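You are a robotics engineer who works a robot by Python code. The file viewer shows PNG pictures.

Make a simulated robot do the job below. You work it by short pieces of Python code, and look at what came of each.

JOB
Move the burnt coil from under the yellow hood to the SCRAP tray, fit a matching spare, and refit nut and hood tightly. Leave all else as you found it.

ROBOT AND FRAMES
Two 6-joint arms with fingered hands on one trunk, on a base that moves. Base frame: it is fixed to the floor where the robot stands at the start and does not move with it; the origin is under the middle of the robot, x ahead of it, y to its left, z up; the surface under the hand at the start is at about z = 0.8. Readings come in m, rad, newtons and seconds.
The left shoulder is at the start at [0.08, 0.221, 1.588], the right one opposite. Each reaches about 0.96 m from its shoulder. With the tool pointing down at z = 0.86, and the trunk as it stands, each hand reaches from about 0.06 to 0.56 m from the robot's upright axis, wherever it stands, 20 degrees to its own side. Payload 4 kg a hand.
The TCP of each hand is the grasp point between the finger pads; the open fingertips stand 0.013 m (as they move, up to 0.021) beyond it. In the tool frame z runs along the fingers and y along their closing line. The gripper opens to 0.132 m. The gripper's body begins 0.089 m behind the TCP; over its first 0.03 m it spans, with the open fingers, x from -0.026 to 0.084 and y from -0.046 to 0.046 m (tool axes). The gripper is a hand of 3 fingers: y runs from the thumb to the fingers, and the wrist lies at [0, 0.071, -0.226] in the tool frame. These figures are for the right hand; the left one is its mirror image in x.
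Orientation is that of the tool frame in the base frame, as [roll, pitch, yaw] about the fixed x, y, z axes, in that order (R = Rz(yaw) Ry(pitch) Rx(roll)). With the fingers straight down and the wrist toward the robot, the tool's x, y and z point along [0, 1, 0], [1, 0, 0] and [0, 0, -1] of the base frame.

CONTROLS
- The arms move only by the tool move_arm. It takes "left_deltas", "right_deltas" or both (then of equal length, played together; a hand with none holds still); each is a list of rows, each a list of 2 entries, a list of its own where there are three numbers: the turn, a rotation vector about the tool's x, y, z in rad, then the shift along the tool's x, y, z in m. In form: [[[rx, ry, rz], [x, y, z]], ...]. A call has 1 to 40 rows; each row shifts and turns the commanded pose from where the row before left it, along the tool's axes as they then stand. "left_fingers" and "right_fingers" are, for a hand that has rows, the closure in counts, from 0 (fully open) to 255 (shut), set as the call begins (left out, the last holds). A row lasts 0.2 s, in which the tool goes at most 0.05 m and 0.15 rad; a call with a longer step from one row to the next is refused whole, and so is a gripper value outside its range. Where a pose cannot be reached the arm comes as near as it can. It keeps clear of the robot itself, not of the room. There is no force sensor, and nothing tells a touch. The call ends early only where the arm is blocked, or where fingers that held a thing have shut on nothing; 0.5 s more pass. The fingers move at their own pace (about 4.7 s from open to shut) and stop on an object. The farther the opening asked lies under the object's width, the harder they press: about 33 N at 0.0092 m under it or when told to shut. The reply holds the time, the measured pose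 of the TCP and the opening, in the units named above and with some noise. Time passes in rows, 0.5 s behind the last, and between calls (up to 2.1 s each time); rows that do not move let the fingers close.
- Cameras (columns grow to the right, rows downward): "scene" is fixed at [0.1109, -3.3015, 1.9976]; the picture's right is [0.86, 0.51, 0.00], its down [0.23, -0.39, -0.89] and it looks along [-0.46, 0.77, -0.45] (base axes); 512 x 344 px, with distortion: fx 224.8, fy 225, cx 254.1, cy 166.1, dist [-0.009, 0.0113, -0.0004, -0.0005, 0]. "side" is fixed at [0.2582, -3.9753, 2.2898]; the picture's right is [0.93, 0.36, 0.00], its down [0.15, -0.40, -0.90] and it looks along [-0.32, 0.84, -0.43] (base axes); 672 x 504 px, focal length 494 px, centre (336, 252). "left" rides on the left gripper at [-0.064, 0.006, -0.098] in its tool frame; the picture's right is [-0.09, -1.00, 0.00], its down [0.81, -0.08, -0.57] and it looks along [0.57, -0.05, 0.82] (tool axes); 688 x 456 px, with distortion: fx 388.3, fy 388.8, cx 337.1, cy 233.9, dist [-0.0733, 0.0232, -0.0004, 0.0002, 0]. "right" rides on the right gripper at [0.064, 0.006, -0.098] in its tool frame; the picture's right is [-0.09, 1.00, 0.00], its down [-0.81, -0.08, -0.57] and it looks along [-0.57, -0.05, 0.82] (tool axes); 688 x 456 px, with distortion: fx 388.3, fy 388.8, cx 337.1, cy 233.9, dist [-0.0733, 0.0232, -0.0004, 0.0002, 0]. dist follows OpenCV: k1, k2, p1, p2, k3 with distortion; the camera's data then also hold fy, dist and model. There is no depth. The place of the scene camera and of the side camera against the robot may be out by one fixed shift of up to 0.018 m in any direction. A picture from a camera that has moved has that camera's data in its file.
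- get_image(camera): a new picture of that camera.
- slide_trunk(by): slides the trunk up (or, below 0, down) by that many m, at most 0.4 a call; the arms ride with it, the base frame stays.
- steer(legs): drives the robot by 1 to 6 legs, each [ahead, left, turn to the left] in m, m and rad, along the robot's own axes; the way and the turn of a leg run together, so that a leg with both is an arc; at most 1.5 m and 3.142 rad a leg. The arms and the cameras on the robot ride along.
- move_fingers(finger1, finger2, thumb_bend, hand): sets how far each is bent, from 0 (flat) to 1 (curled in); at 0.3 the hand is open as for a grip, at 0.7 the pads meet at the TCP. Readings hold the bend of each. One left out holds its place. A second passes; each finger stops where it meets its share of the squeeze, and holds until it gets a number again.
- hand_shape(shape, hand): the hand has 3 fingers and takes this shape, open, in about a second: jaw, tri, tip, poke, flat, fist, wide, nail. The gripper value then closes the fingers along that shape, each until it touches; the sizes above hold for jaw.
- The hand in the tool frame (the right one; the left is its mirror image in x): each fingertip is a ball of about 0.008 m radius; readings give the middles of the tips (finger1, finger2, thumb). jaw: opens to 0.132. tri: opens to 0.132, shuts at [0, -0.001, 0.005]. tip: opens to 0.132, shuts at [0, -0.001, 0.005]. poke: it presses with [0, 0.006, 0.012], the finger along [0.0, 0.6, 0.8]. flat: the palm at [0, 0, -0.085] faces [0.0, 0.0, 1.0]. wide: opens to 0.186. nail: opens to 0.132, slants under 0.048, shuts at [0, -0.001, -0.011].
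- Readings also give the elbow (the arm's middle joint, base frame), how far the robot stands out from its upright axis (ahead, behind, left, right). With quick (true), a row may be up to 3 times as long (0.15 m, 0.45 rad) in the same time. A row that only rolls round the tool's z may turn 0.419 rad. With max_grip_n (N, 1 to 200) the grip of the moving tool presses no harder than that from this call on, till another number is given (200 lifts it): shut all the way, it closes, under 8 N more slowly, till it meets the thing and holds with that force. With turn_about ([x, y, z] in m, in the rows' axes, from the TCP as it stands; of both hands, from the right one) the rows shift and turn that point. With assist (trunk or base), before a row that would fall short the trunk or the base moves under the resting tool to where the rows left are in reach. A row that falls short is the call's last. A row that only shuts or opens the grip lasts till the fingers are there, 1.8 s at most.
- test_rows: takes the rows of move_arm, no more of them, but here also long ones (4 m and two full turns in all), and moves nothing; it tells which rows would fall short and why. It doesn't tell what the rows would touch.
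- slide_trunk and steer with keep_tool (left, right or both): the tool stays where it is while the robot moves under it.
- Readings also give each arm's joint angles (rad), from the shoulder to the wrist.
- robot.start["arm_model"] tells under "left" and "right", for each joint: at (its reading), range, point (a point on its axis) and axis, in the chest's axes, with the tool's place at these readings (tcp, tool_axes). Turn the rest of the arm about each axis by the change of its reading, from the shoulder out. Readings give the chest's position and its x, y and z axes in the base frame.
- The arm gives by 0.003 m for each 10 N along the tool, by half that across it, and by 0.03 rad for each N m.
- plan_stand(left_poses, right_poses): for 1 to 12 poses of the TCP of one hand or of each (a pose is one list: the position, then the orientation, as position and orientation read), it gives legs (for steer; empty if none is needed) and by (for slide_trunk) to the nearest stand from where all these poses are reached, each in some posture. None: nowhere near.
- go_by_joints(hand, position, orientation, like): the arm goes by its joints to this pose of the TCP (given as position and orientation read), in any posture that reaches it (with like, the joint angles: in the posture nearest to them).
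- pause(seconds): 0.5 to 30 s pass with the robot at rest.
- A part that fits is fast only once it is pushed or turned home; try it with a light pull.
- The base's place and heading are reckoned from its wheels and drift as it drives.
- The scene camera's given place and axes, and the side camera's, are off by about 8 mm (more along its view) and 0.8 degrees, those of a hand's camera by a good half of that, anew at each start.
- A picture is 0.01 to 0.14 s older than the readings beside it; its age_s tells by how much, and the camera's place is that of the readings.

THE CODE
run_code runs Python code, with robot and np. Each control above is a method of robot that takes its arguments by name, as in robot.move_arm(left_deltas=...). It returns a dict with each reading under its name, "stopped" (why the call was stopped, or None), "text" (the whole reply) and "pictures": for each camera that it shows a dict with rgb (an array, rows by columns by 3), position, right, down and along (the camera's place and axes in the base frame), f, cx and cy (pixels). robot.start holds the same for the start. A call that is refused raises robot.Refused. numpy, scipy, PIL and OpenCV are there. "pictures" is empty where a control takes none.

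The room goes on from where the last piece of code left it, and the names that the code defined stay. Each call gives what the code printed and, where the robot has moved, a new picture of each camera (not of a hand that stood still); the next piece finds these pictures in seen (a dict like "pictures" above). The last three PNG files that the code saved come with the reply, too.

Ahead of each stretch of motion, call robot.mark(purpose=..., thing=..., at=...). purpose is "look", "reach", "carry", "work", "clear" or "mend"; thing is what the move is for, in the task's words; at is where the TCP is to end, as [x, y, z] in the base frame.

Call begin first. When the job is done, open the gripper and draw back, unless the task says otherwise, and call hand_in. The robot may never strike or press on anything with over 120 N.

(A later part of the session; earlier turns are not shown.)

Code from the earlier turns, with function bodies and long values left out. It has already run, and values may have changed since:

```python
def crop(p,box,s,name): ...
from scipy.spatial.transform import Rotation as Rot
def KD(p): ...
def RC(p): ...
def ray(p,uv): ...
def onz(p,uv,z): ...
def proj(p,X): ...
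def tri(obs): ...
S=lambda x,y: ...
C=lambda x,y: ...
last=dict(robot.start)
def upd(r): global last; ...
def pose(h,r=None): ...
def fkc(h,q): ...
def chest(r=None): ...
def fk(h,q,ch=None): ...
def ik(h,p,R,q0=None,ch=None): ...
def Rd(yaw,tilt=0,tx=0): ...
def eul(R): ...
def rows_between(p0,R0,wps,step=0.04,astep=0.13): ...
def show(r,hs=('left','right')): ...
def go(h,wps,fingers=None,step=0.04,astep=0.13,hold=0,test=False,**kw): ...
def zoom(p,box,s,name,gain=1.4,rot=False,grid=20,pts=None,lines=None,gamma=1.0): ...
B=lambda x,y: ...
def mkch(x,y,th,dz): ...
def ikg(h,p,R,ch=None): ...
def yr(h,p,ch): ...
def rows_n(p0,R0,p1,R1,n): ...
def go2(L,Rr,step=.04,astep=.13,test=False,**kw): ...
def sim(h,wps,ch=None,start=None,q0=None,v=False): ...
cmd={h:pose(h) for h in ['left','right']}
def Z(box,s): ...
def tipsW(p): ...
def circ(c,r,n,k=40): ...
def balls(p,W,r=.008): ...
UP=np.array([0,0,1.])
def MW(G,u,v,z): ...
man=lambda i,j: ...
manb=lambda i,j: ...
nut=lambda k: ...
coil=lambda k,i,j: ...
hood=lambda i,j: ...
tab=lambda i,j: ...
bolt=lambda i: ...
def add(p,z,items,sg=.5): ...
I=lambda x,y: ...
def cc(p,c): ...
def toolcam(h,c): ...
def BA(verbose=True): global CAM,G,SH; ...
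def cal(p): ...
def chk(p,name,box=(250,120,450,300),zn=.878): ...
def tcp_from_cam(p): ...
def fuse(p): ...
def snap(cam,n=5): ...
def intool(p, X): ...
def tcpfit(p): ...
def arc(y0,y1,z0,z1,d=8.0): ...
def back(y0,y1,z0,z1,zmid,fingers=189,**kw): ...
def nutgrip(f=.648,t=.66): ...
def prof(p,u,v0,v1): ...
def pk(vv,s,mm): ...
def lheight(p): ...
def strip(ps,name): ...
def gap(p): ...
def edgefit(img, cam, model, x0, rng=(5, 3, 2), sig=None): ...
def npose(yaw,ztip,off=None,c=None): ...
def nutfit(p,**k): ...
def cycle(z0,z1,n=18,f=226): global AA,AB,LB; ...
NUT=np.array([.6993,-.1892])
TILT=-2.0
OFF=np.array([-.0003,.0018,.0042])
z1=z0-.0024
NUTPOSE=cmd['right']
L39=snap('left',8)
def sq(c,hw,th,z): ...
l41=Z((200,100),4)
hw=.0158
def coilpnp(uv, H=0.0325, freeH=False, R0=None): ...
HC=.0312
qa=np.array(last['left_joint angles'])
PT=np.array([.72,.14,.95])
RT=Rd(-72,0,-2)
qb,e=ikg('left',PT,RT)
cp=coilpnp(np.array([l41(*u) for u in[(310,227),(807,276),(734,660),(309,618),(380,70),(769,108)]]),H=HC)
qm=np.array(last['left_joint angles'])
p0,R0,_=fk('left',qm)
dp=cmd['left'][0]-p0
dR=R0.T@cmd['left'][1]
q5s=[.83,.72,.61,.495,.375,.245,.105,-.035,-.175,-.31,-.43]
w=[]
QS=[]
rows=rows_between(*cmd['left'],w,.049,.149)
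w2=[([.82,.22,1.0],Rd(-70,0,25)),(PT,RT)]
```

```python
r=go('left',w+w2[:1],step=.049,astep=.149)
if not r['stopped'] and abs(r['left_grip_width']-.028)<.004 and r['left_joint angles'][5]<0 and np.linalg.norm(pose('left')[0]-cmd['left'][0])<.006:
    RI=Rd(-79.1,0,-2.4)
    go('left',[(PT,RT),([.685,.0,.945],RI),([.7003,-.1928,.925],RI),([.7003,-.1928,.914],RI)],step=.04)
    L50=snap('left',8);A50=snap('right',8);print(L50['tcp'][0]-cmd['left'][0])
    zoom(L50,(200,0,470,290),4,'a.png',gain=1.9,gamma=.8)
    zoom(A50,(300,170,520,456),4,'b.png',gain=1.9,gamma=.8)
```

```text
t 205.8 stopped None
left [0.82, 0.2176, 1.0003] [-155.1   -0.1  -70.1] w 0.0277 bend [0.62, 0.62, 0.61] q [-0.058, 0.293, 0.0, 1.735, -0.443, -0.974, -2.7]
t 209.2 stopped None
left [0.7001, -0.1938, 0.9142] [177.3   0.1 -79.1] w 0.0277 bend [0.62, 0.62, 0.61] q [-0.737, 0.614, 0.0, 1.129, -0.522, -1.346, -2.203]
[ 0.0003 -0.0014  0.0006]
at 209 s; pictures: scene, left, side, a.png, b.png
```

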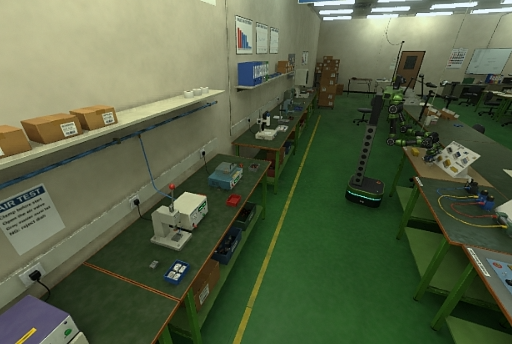

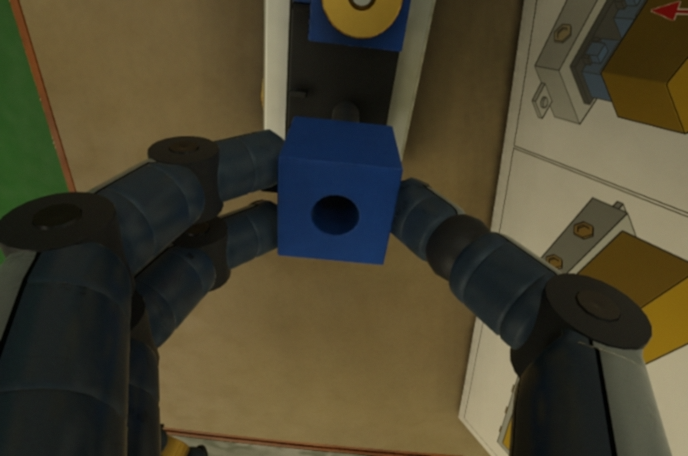

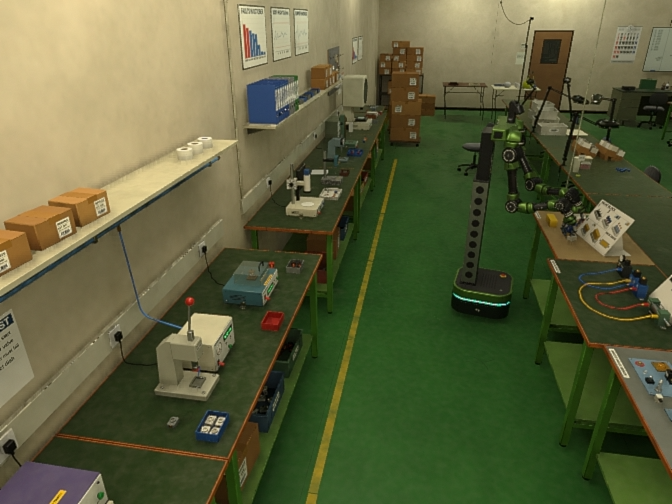

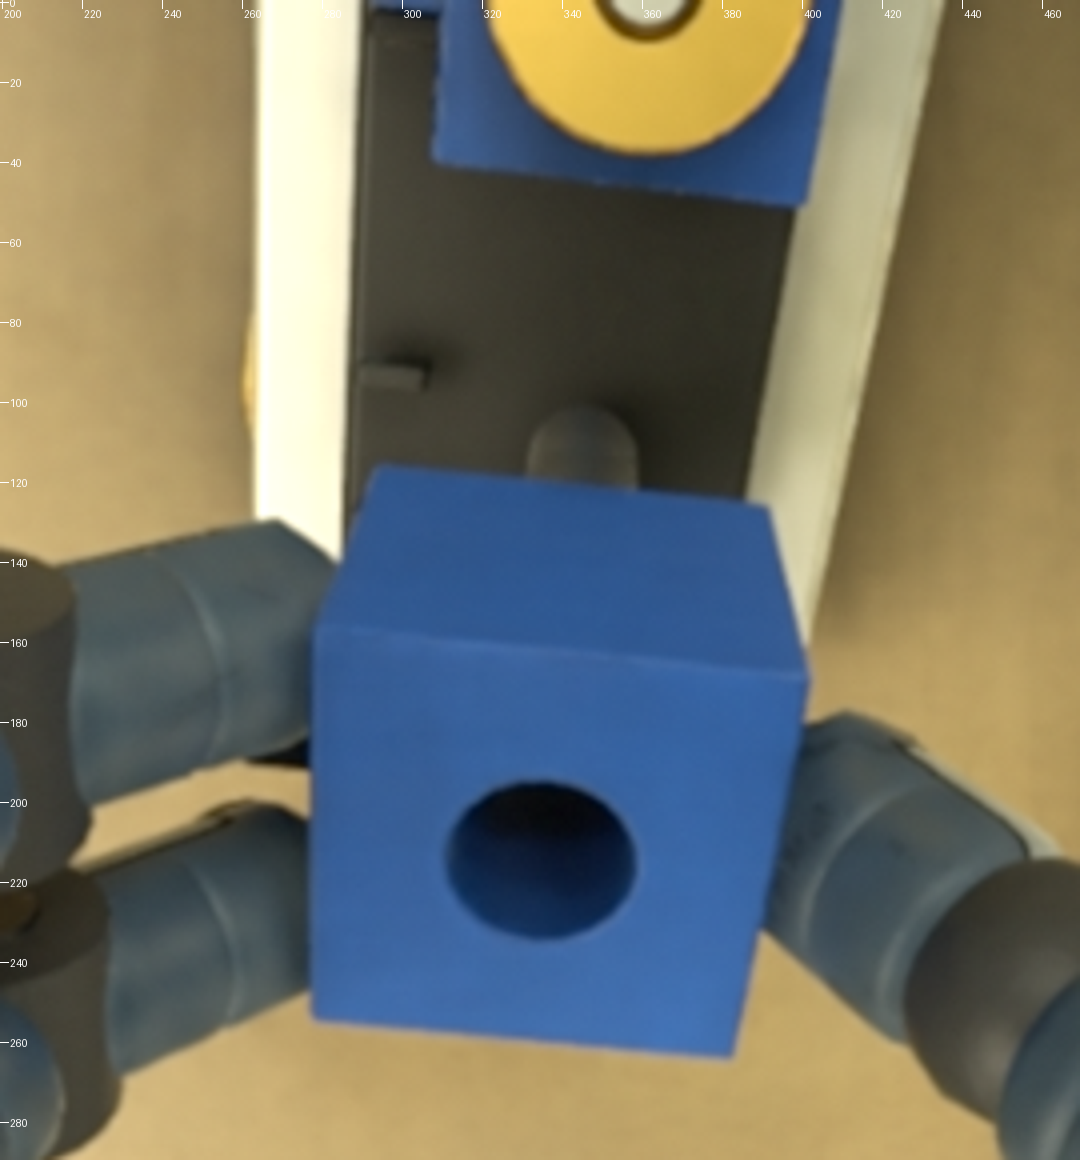

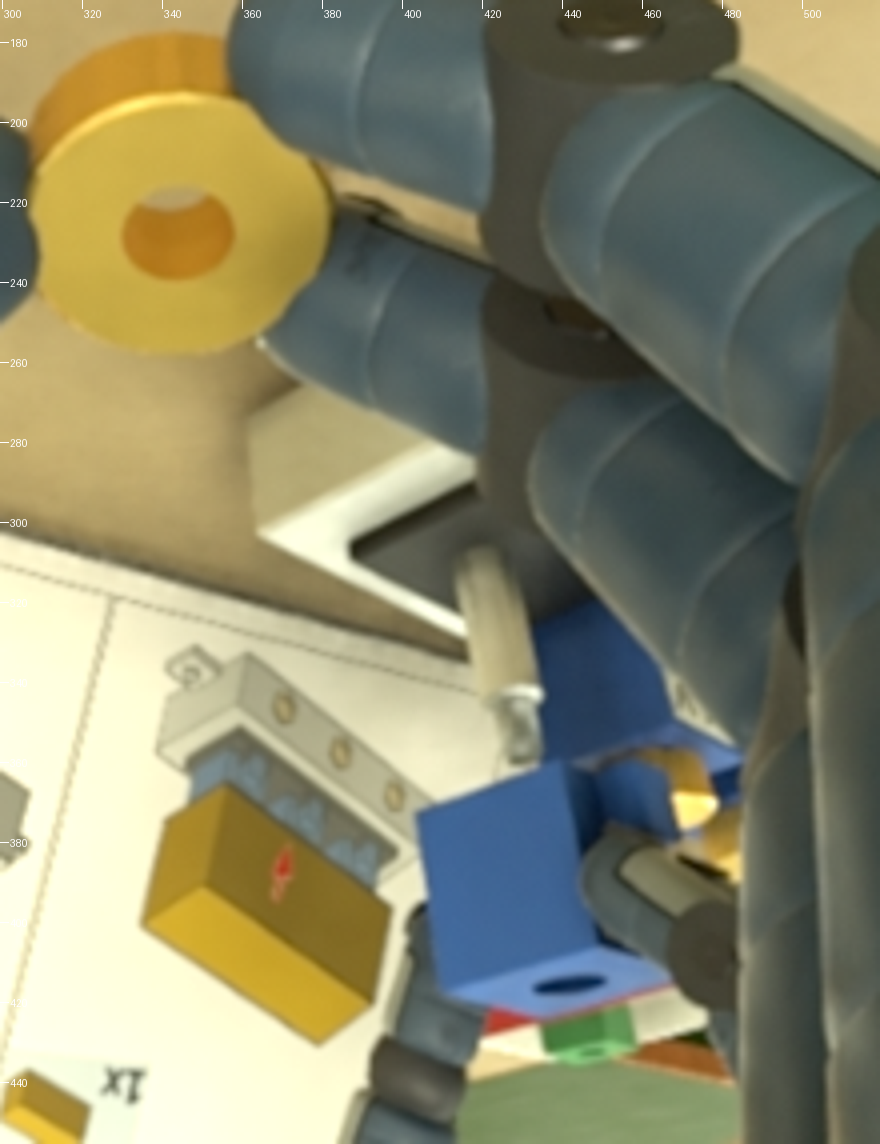

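```python
l50=Z((200,0),4);a50=Z((300,170),4)
cp=coilpnp(np.array([l50(*u) for u in[(312,626),(809,676),(734,1058),(311,1019),(377,464),(769,505)]]),H=HC);print(cp)
Rk=Rot.from_rotvec(np.radians(cp[1])).as_matrix()
q39=cal(L39);q50=cal(L50)
for a,b in [((396,195),(432,161)),((780,237),(804,207))]:
    X=onz(q39,l50(*a),G['zc']);Y=onz(q50,l50(*b),G['zc']);print(X,Y,Y-X)
print('stud top L39',onz(q39,l50(549,651),G['zn']),'model',nut(-1)(G))
print('stem base L50',onz(q50,l50(583,457),.8365))
t,R=L50['tcp'];top=t+R@cp[0];bot=t+R@(cp[0]+Rk[:,2]*HC);print('top',top,'bot',bot,'yaw',np.degrees(eul(R@Rk)))
qr=cal(A50)
print('R cam: stud',proj(qr,nut(-1)(G)),a50(524,757),'shoulder',proj(qr,np.r_[nut(-1)(G)[:2],.8675]),a50(518,692),'hole',proj(qr,top),a50(569,985))
for i,j in[(1,1),(1,-1)]:print(proj(qr,t+R@(cp[0]+Rk@[i*hw,j*hw,HC])))
print(a50(560,762),a50(416,816))
```

```text
(array([-0.0012, -0.0006, -0.0054]), array([ 2.4218, -0.2931, -0.8412]), np.float64(0.0312), np.float64(0.4681284927816023))
[ 0.6784 -0.1612  0.8678] [ 0.6795 -0.161   0.8678] [0.0011 0.0002 0.    ]
[ 0.7097 -0.155   0.8678] [ 0.7107 -0.1551  0.8678] [ 0.001  -0.0001  0.    ]
stud top L39 [ 0.7008 -0.1916  0.8789] model [ 0.7008 -0.1917  0.8789]
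stem base L50 [ 0.7016 -0.1911  0.8365]
top [ 0.7012 -0.1928  0.9199] bot [ 0.701  -0.1927  0.8888] yaw [179.6906   0.3771 -78.2884]
R cam: stud [[431.0122 359.0969]] (430.5, 358.75) shoulder [[428.0662 344.8535]] (429.0, 342.5) hole [[441.5419 415.6452]] (441.75, 415.75)
[[439.1187 359.7309]]
[[402.8996 373.1864]]
(439.5, 360.0) (403.5, 373.5)
at 209 s; pictures: none, as the robot has not moved
```

```python
RI=Rd(-79.7,0,-2.2);IP=np.array([.7008,-.1917,0])
go('left',[(IP+.909*UP,RI,.005),(IP+.897*UP,RI,.004),(IP+.887*UP,RI,.0025)])
L51=snap('left',6);A51=snap('right',6);print(L51['tcp'][0]-cmd['left'][0],L51['tips'])
zoom(L51,(200,0,470,290),4,'a.png',gain=1.9,gamma=.8)
zoom(A51,(300,170,520,456),4,'b.png',gain=1.9,gamma=.8)
```

```text
t 212.1 stopped None
left [0.7011, -0.192, 0.8866] [177.8   0.  -79.6] w 0.0277 bend [0.62, 0.62, 0.61] q [-0.733, 0.6, 0.0, 1.073, -0.534, -1.271, -2.173]
[ 0.0004 -0.0002 -0.0008] [[-0.0121  0.0212  0.0052]
 [ 0.0113  0.0208  0.0056]
 [ 0.0001 -0.022   0.004 ]]
at 212 s; pictures: scene, left, side, a.png, b.png
```

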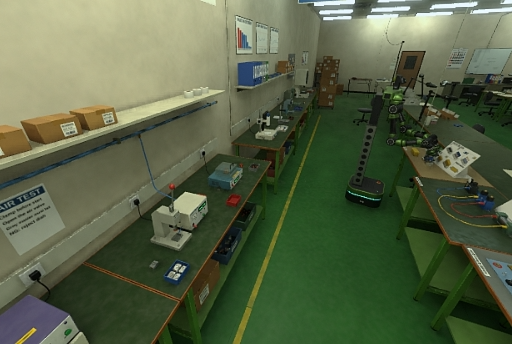

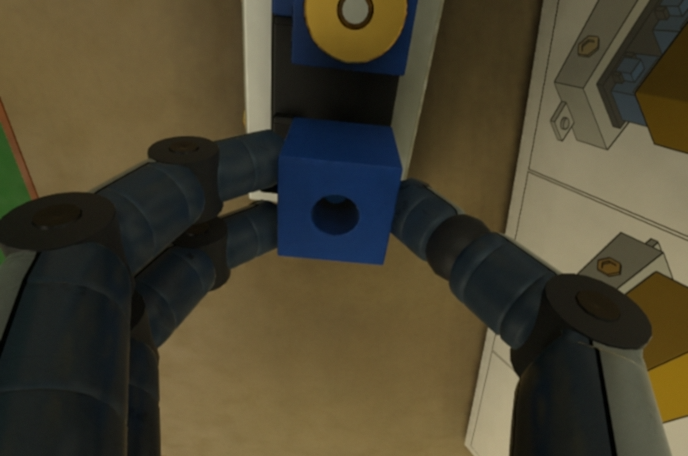

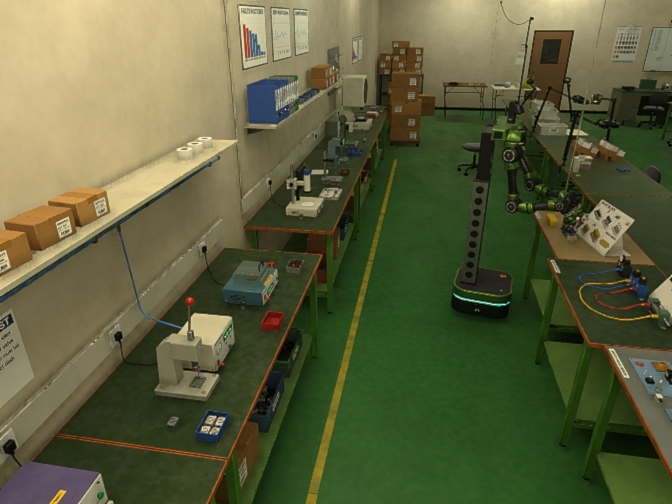

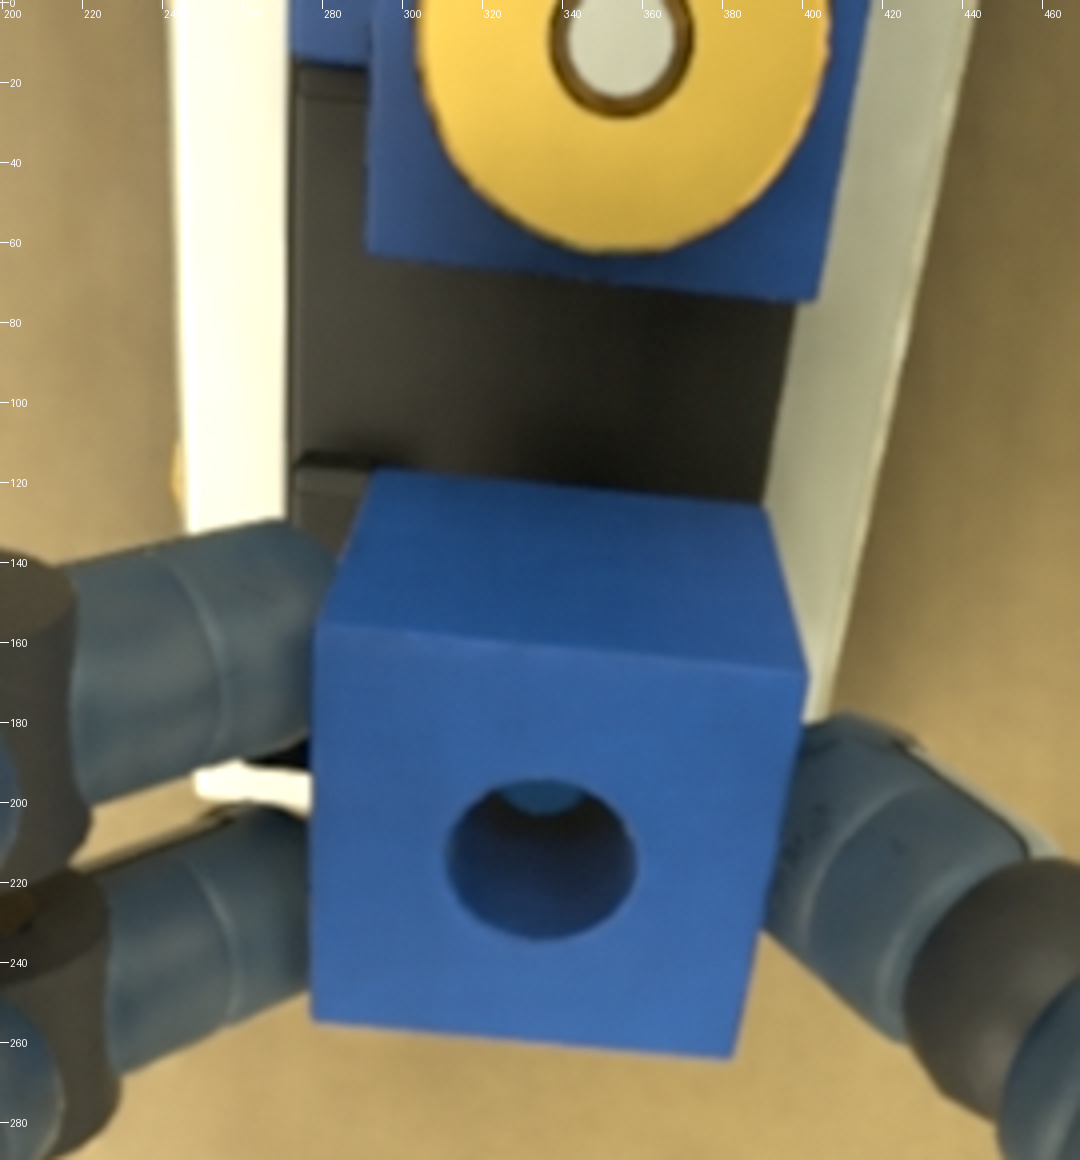

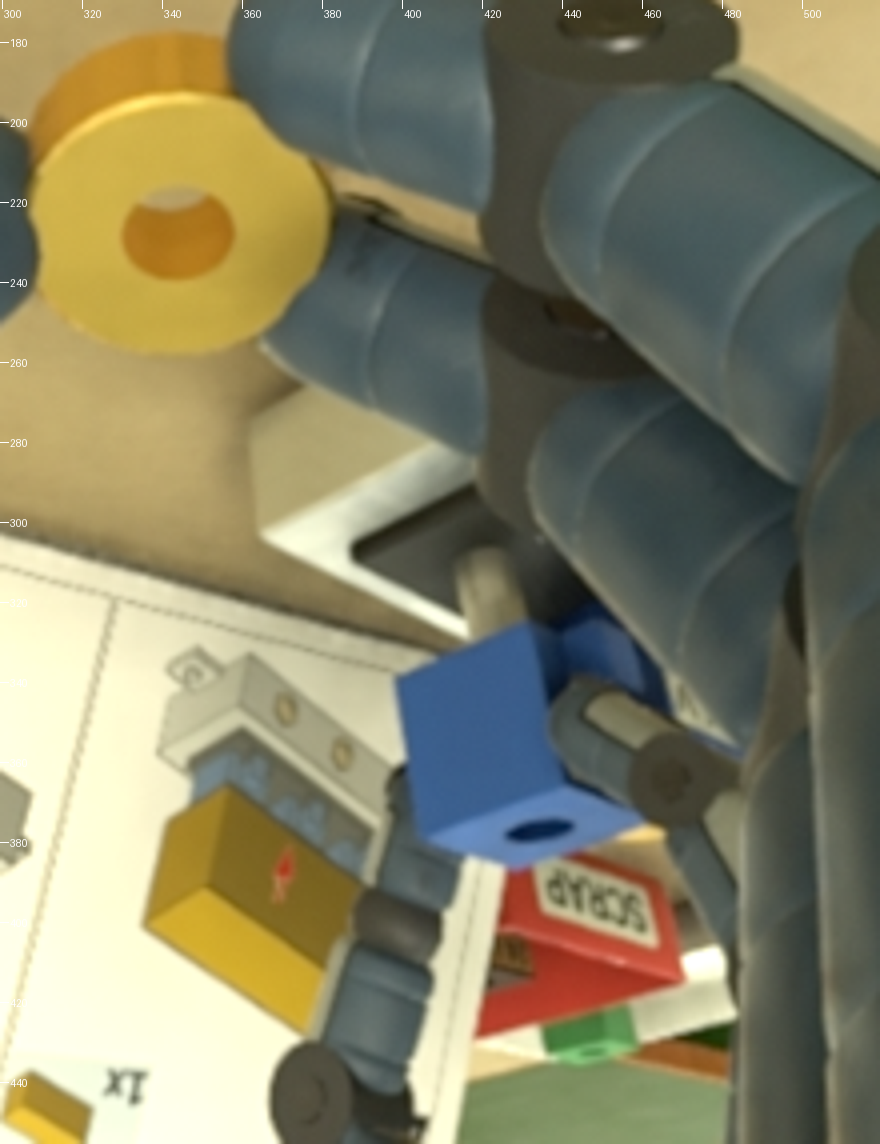

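```python
robot.mark(purpose='work',thing='press the spare coil home',at=(IP+.861*UP).tolist())
go('left',[(IP+.872*UP,RI,.005),(IP+.8605*UP,RI,.003)],hold=1)
L52=snap('left',6);A52=snap('right',6);print(L52['tcp'][0]-cmd['left'][0],L52['tips'])
zoom(L52,(200,100,470,320),4,'a.png',gain=1.9,gamma=.8)
zoom(A52,(300,170,520,456),4,'b.png',gain=1.9,gamma=.8)
```

```text
t 213.9 stopped None
left [0.7012, -0.1913, 0.8625] [177.9  -0.2 -79.6] w 0.0277 bend [0.62, 0.62, 0.61] q [-0.731, 0.606, 0.0, 0.99, -0.546, -1.204, -2.131]
[-0.0002 -0.0003  0.0017] [[-0.0121  0.0212  0.0052]
 [ 0.0113  0.0208  0.0056]
 [ 0.0001 -0.022   0.004 ]]
at 214 s; pictures: scene, left, side, a.png, b.png
```

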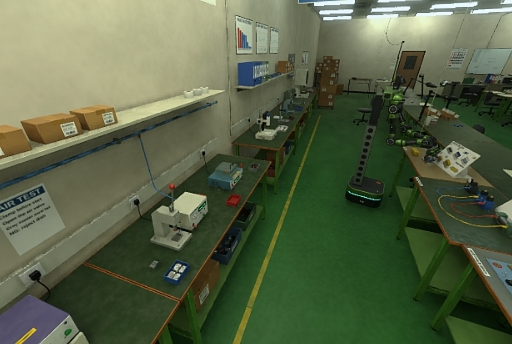

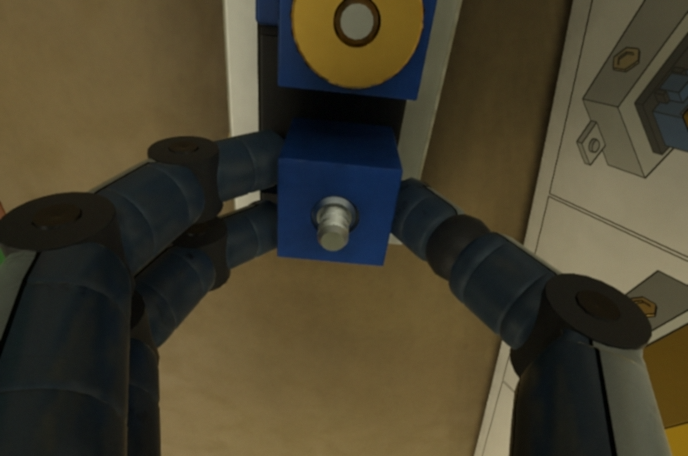

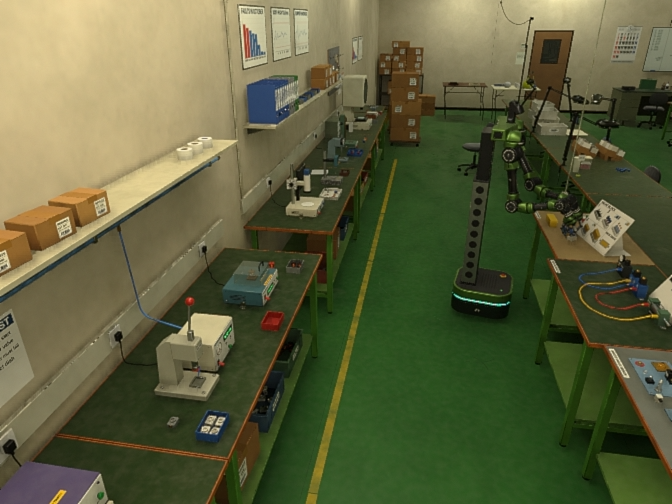

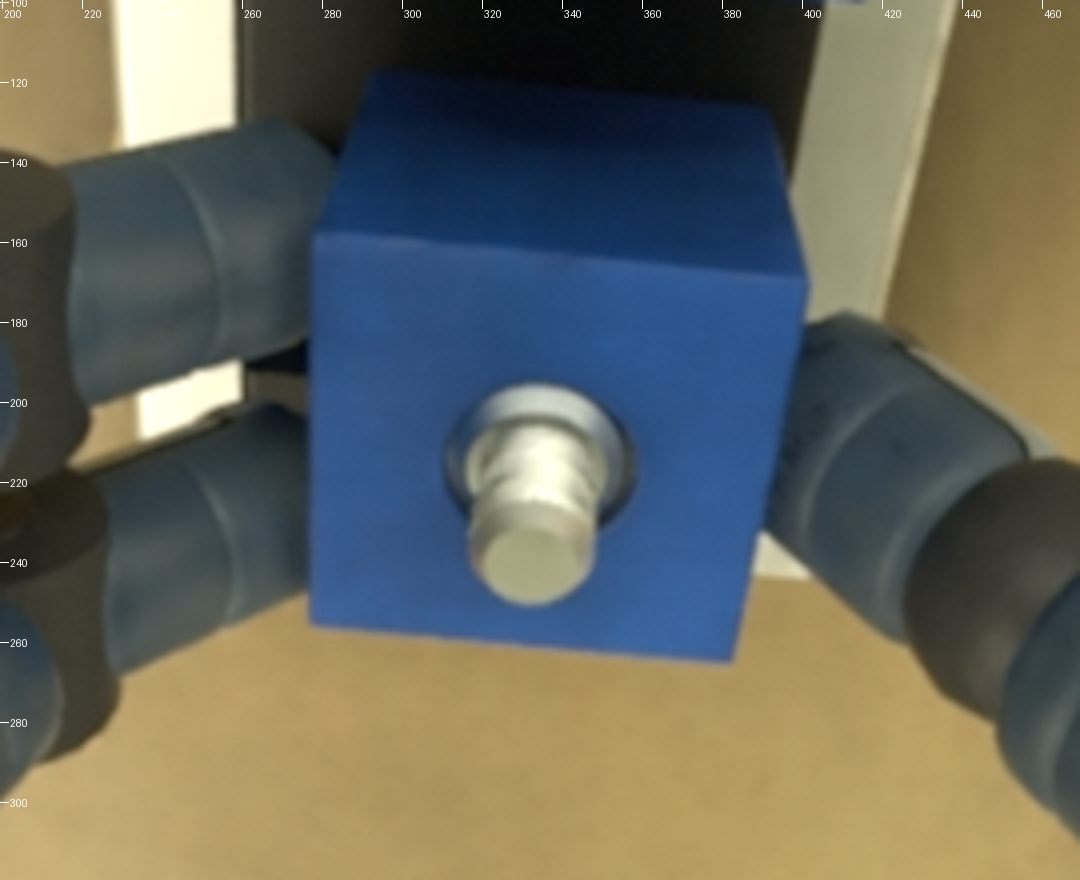

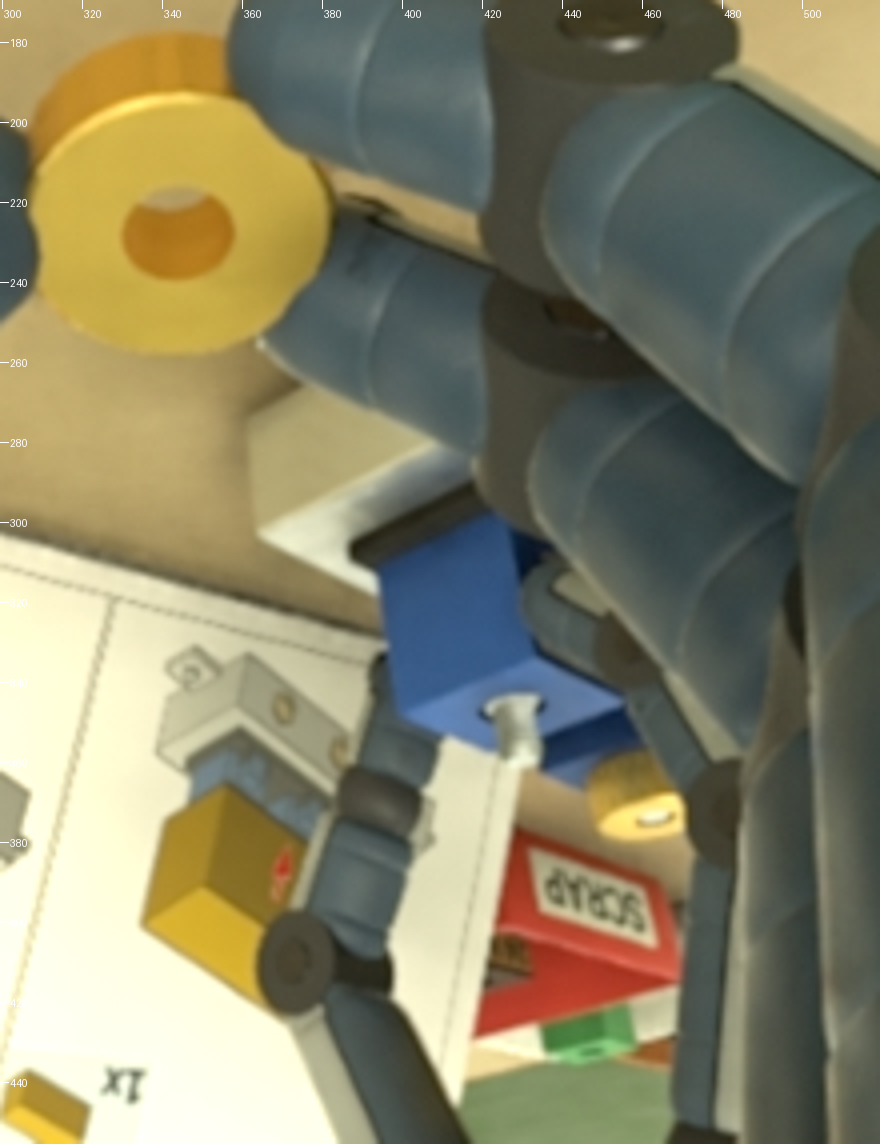

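```python
robot.mark(purpose='clear',thing='spare coil',at=[.7008,-.1917,.987])
go('left',[(IP+.862*UP,RI)],fingers=150,hold=2)
print(last['left_grip_width'])
r=upd(robot.slide_trunk(by=.125));show(r)
for h in cmd: cmd[h]=(cmd[h][0]+.125*UP,cmd[h][1]);print(h,pose(h)[0]-cmd[h][0])
robot.mark(purpose='carry',thing='nut back onto its stud',at=NUTPOSE[0].tolist())
L=[([.63,.02,.95],Rd(-76,8))];Rr=[(NUTPOSE[0]+np.array([0,-.01,.045]),Rd(266,0,-2)),(NUTPOSE[0]+.014*UP,NUTPOSE[1],.012)]
t=go2(L,Rr,step=.03,test=True)
if 'every row is in reach' in t['text']:
    go2(L,Rr,step=.03,left_fingers=115)
    A53=snap('right',8);L53=snap('left',8)
    print(A53['tips'],A53['tcp'][0]-cmd['right'][0],nutfit(A53,stem=False,name='a.png'))
    zoom(L53,(280,310,400,420),8,'c.png',gain=1.9,gamma=.8)
```

```text
t 215.0 stopped None
left [0.7012, -0.1908, 0.861] [177.9  -0.1 -79.6] w 0.0541 bend [0.54, 0.53, 0.54] q [-0.731, 0.606, 0.0, 0.988, -0.548, -1.204, -2.131]
0.0541
t 217.1 stopped None
left [0.7014, -0.1917, 0.986] [177.8   0.  -79.6] w 0.0552 bend [0.54, 0.53, 0.53] q [-0.731, 0.607, 0.0, 0.986, -0.548, -1.203, -2.131]
right [0.6549, -0.3944, 1.0339] [ 178.3   14.8 -118.7] w 0.0169 bend [0.66, 0.66, 0.65] q [0.415, 0.086, 0.0, 1.869, 0.155, -1.26, -2.957]
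left [ 0.0006  0.     -0.001 ]
right [-0.0001 -0.0044 -0.0011]
every row is in reach
left fingertips at the last pose, as now bent (base frame): [[0.594, 0.023, 0.943], [0.599, 0.0, 0.946], [0.666, 0.029, 0.946]]
right fingertips at the last pose, as now bent (base frame): [[0.686, -0.203, 0.893], [0.687, -0.179, 0.892], [0.718, -0.192, 0.892]]
t 220.6 stopped None
left [0.6296, 0.0211, 0.9493] [179.9  -7.8 -75.9] w 0.0706 bend [0.48, 0.48, 0.48] q [-0.419, 0.012, 0.0, 1.716, -0.358, -1.11, -2.372]
right [0.701, -0.1908, 0.8979] [178.2   0.2 -92.1] w 0.0166 bend [0.67, 0.66, 0.65] q [-0.138, 0.164, 0.0, 1.393, -0.134, -0.899, -2.918]
[[ 0.0111  0.0138  0.0041]
 [-0.0115  0.0148  0.0058]
 [-0.0006 -0.0161  0.0043]] [ 0.001  -0.0011 -0.    ] [array([-0.0006,  0.0017, -0.0007]), np.float64(0.2)]
at 221 s; pictures: scene, right, left, side, a.png, c.png
```

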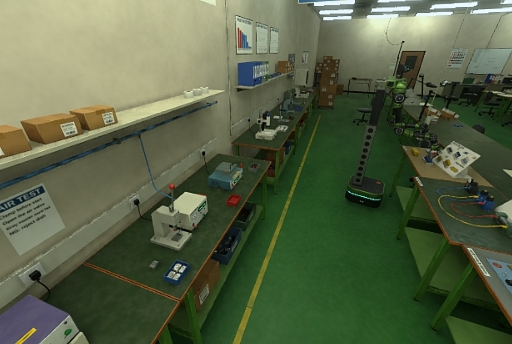

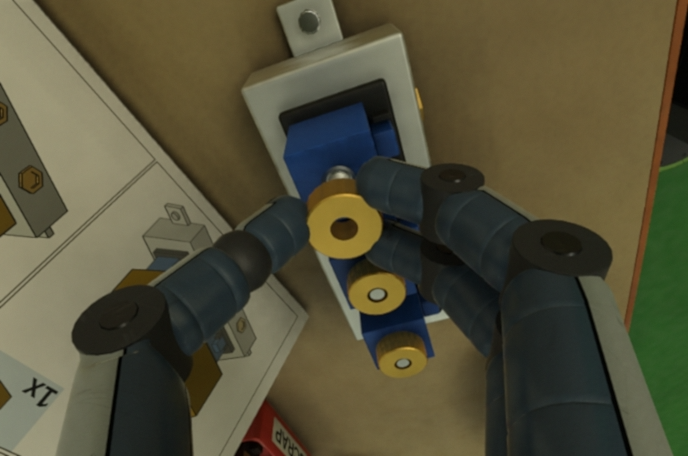

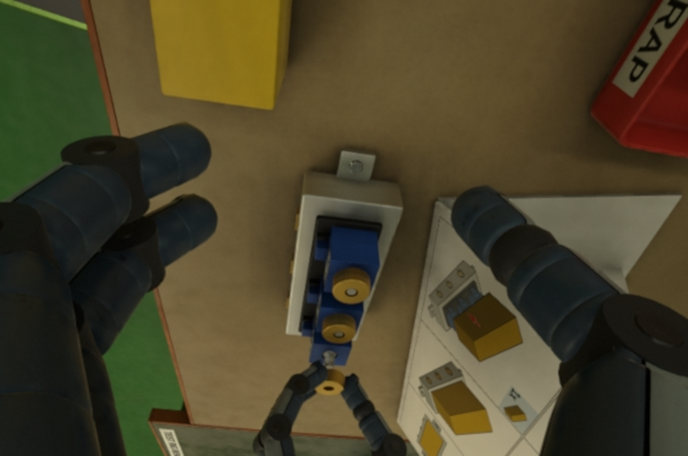

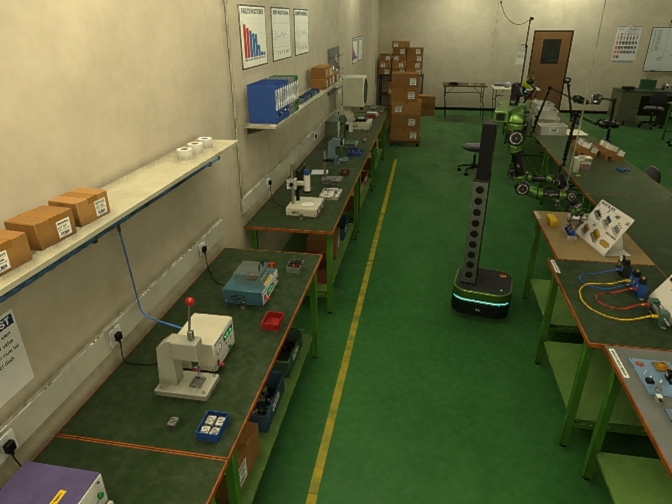

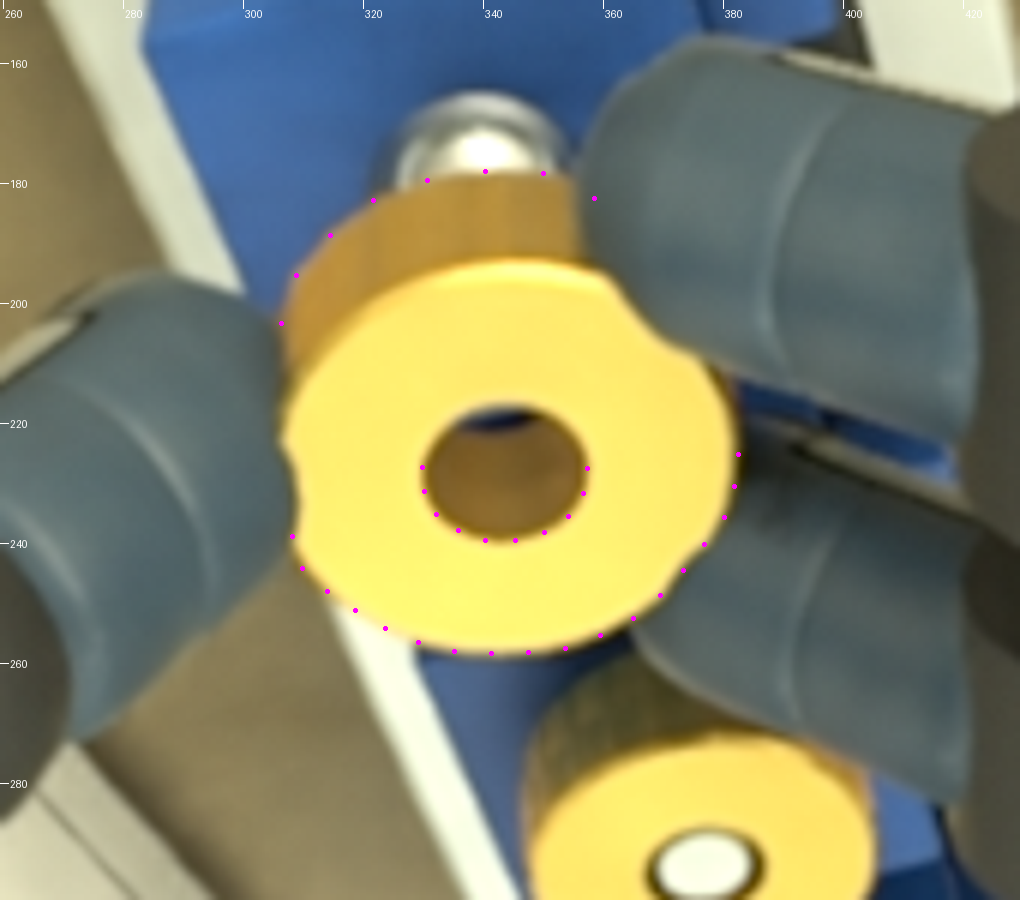

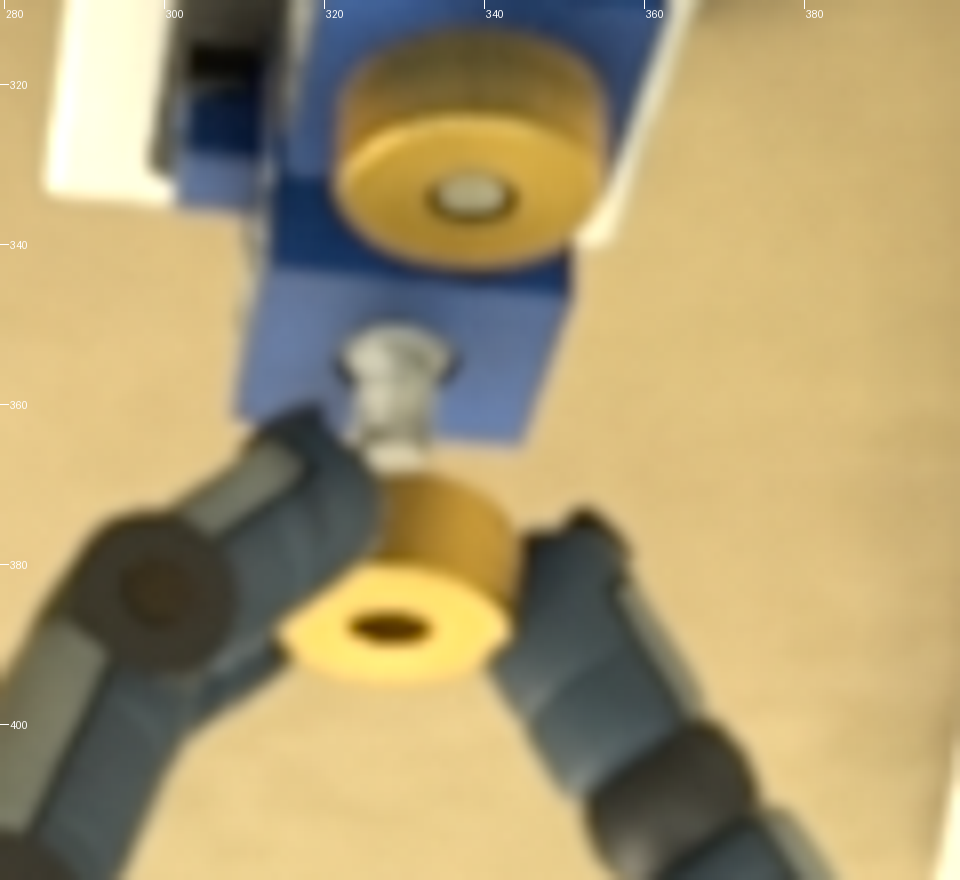

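```python
def camfit(p,ks=(0,1),name=None):
    # shift of the hand, found from the two other nuts, the block's top edges and the bolt
    q=cal(p);im=p['rgbf'];img={'y':im[...,0]-1.3*im[...,2],'g':im[...,1],'b':im[...,2]}
    def ring(c,r,k=30):
        t=np.linspace(0,2*np.pi,k,endpoint=False);e=np.c_[np.cos(t),np.sin(t),0*t];return c+r*e,c+(r+.001)*e
    def seg(a,b,o,k=20):
        s=np.linspace(0,1,k)[:,None];X=a+(b-a)*s;return X,X+o*.001
    U=MW(G,1,0,0)-MW(G,0,0,0);V=MW(G,0,1,0)-MW(G,0,0,0);c0=p['tcp'][0]
    def model(x):
        R=Rot.from_rotvec(x[3:]).as_matrix()
        M=[ring(nut(k)(G),.0032)+('b',-1) for k in ks]+[seg(MW(G,-.08,G['b'],G['zm']),MW(G,-.06,G['b'],G['zm']),V)+('b',-1),seg(MW(G,-G['ta']+.002,G['tb'],G['tz']),MW(G,-.09,G['tb'],G['tz']),V,10)+('b',-1),seg(MW(G,-G['a'],-.03,G['zm']),MW(G,-G['a'],.03,G['zm']),-U)+('b',-1)]
        return [((m[0]-c0)@R.T+c0-x[:3],(m[1]-c0)@R.T+c0-x[:3],m[2],m[3]) for m in M]
    x,e,T=edgefit(img,q,model,np.zeros(6),(5,3,2),sig=[.004]*3+[.002]*3)
    if name: zoom(p,(220,0,480,420),3,name,gain=1.9,gamma=.8,pts=np.vstack([t[ok] for t,n,ok in T])[::2])
    return c0+x[:3],e
for n in 'A11 A32 A35 A36 A37 A38 A53'.split():
    p=globals()[n];t,e=camfit(p,name='a.png' if n=='A53' else None);o=nutfit(p,stem=False)[0];print(n,t,round(e,2),p['tcp'][0],'nut',t+p['tcp'][1]@o)
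```

```text
A11 [ 0.7028 -0.1919  0.8818] 0.18 [ 0.7029 -0.192   0.8822] nut [ 0.7012 -0.191   0.8805]
A32 [ 0.7029 -0.1924  0.8822] 0.21 [ 0.7038 -0.193   0.8831] nut [ 0.7008 -0.192   0.8824]
A35 [ 0.7045 -0.1915  0.8869] 0.14 [ 0.704  -0.192   0.8868] nut [ 0.7005 -0.1919  0.8839]
A36 [ 0.702  -0.192   0.8823] 0.18 [ 0.7021 -0.1913  0.8826] nut [ 0.7004 -0.1916  0.8834]
A37 [ 0.702  -0.192   0.8825] 0.18 [ 0.7022 -0.1913  0.8829] nut [ 0.7004 -0.1917  0.8839]
A38 [ 0.7025 -0.1917  0.9026] 0.19 [ 0.7026 -0.1918  0.9043] nut [ 0.7005 -0.1911  0.9036]
A53 [ 0.7023 -0.191   0.8961] 0.17 [ 0.7022 -0.1907  0.8972] nut [ 0.7007 -0.1903  0.8968]
at 221 s; pictures: a.png
```

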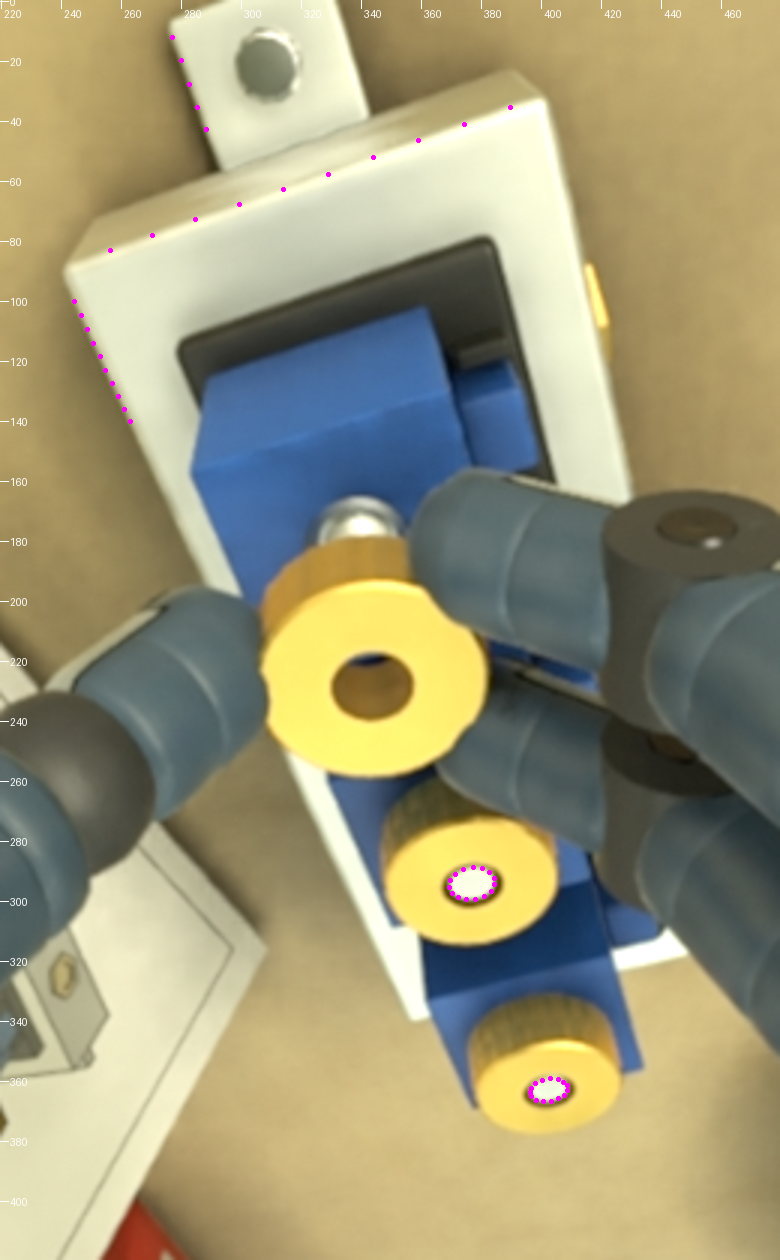

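```python
print(NUT,OFF,TILT,z1)
NUT=NUT+np.array([0,-.0013])
go('right',[npose(268,z1+.011)+(.004,),npose(268,z1-.0002)+(.002,)])
A54=snap('right',8);L54=snap('left',8)
o=nutfit(A54,name='a.png');t,e=camfit(A54);print(A54['tips'],A54['tcp'][0]-cmd['right'][0],o,t+A54['tcp'][1]@o[0])
zoom(L54,(280,310,400,420),8,'c.png',gain=1.9,gamma=.8)
```

```text
[ 0.6993 -0.1892] [-0.0003  0.0018  0.0042] -2.0 0.8791
t 222.4 stopped None
right [0.7025, -0.1926, 0.8829] [178.2   0.2 -92.1] w 0.0167 bend [0.67, 0.66, 0.65] q [-0.134, 0.169, 0.0, 1.347, -0.136, -0.859, -2.915]
[[ 0.0111  0.0138  0.0041]
 [-0.0115  0.0148  0.0058]
 [-0.0006 -0.0161  0.0043]] [ 0.0009 -0.0013 -0.0003] [array([-0.0005,  0.0016, -0.0009]), np.float64(0.28), array([4.7994, 0.0062])] [ 0.7008 -0.1917  0.8831]
at 222 s; pictures: scene, right, side, a.png, c.png
```

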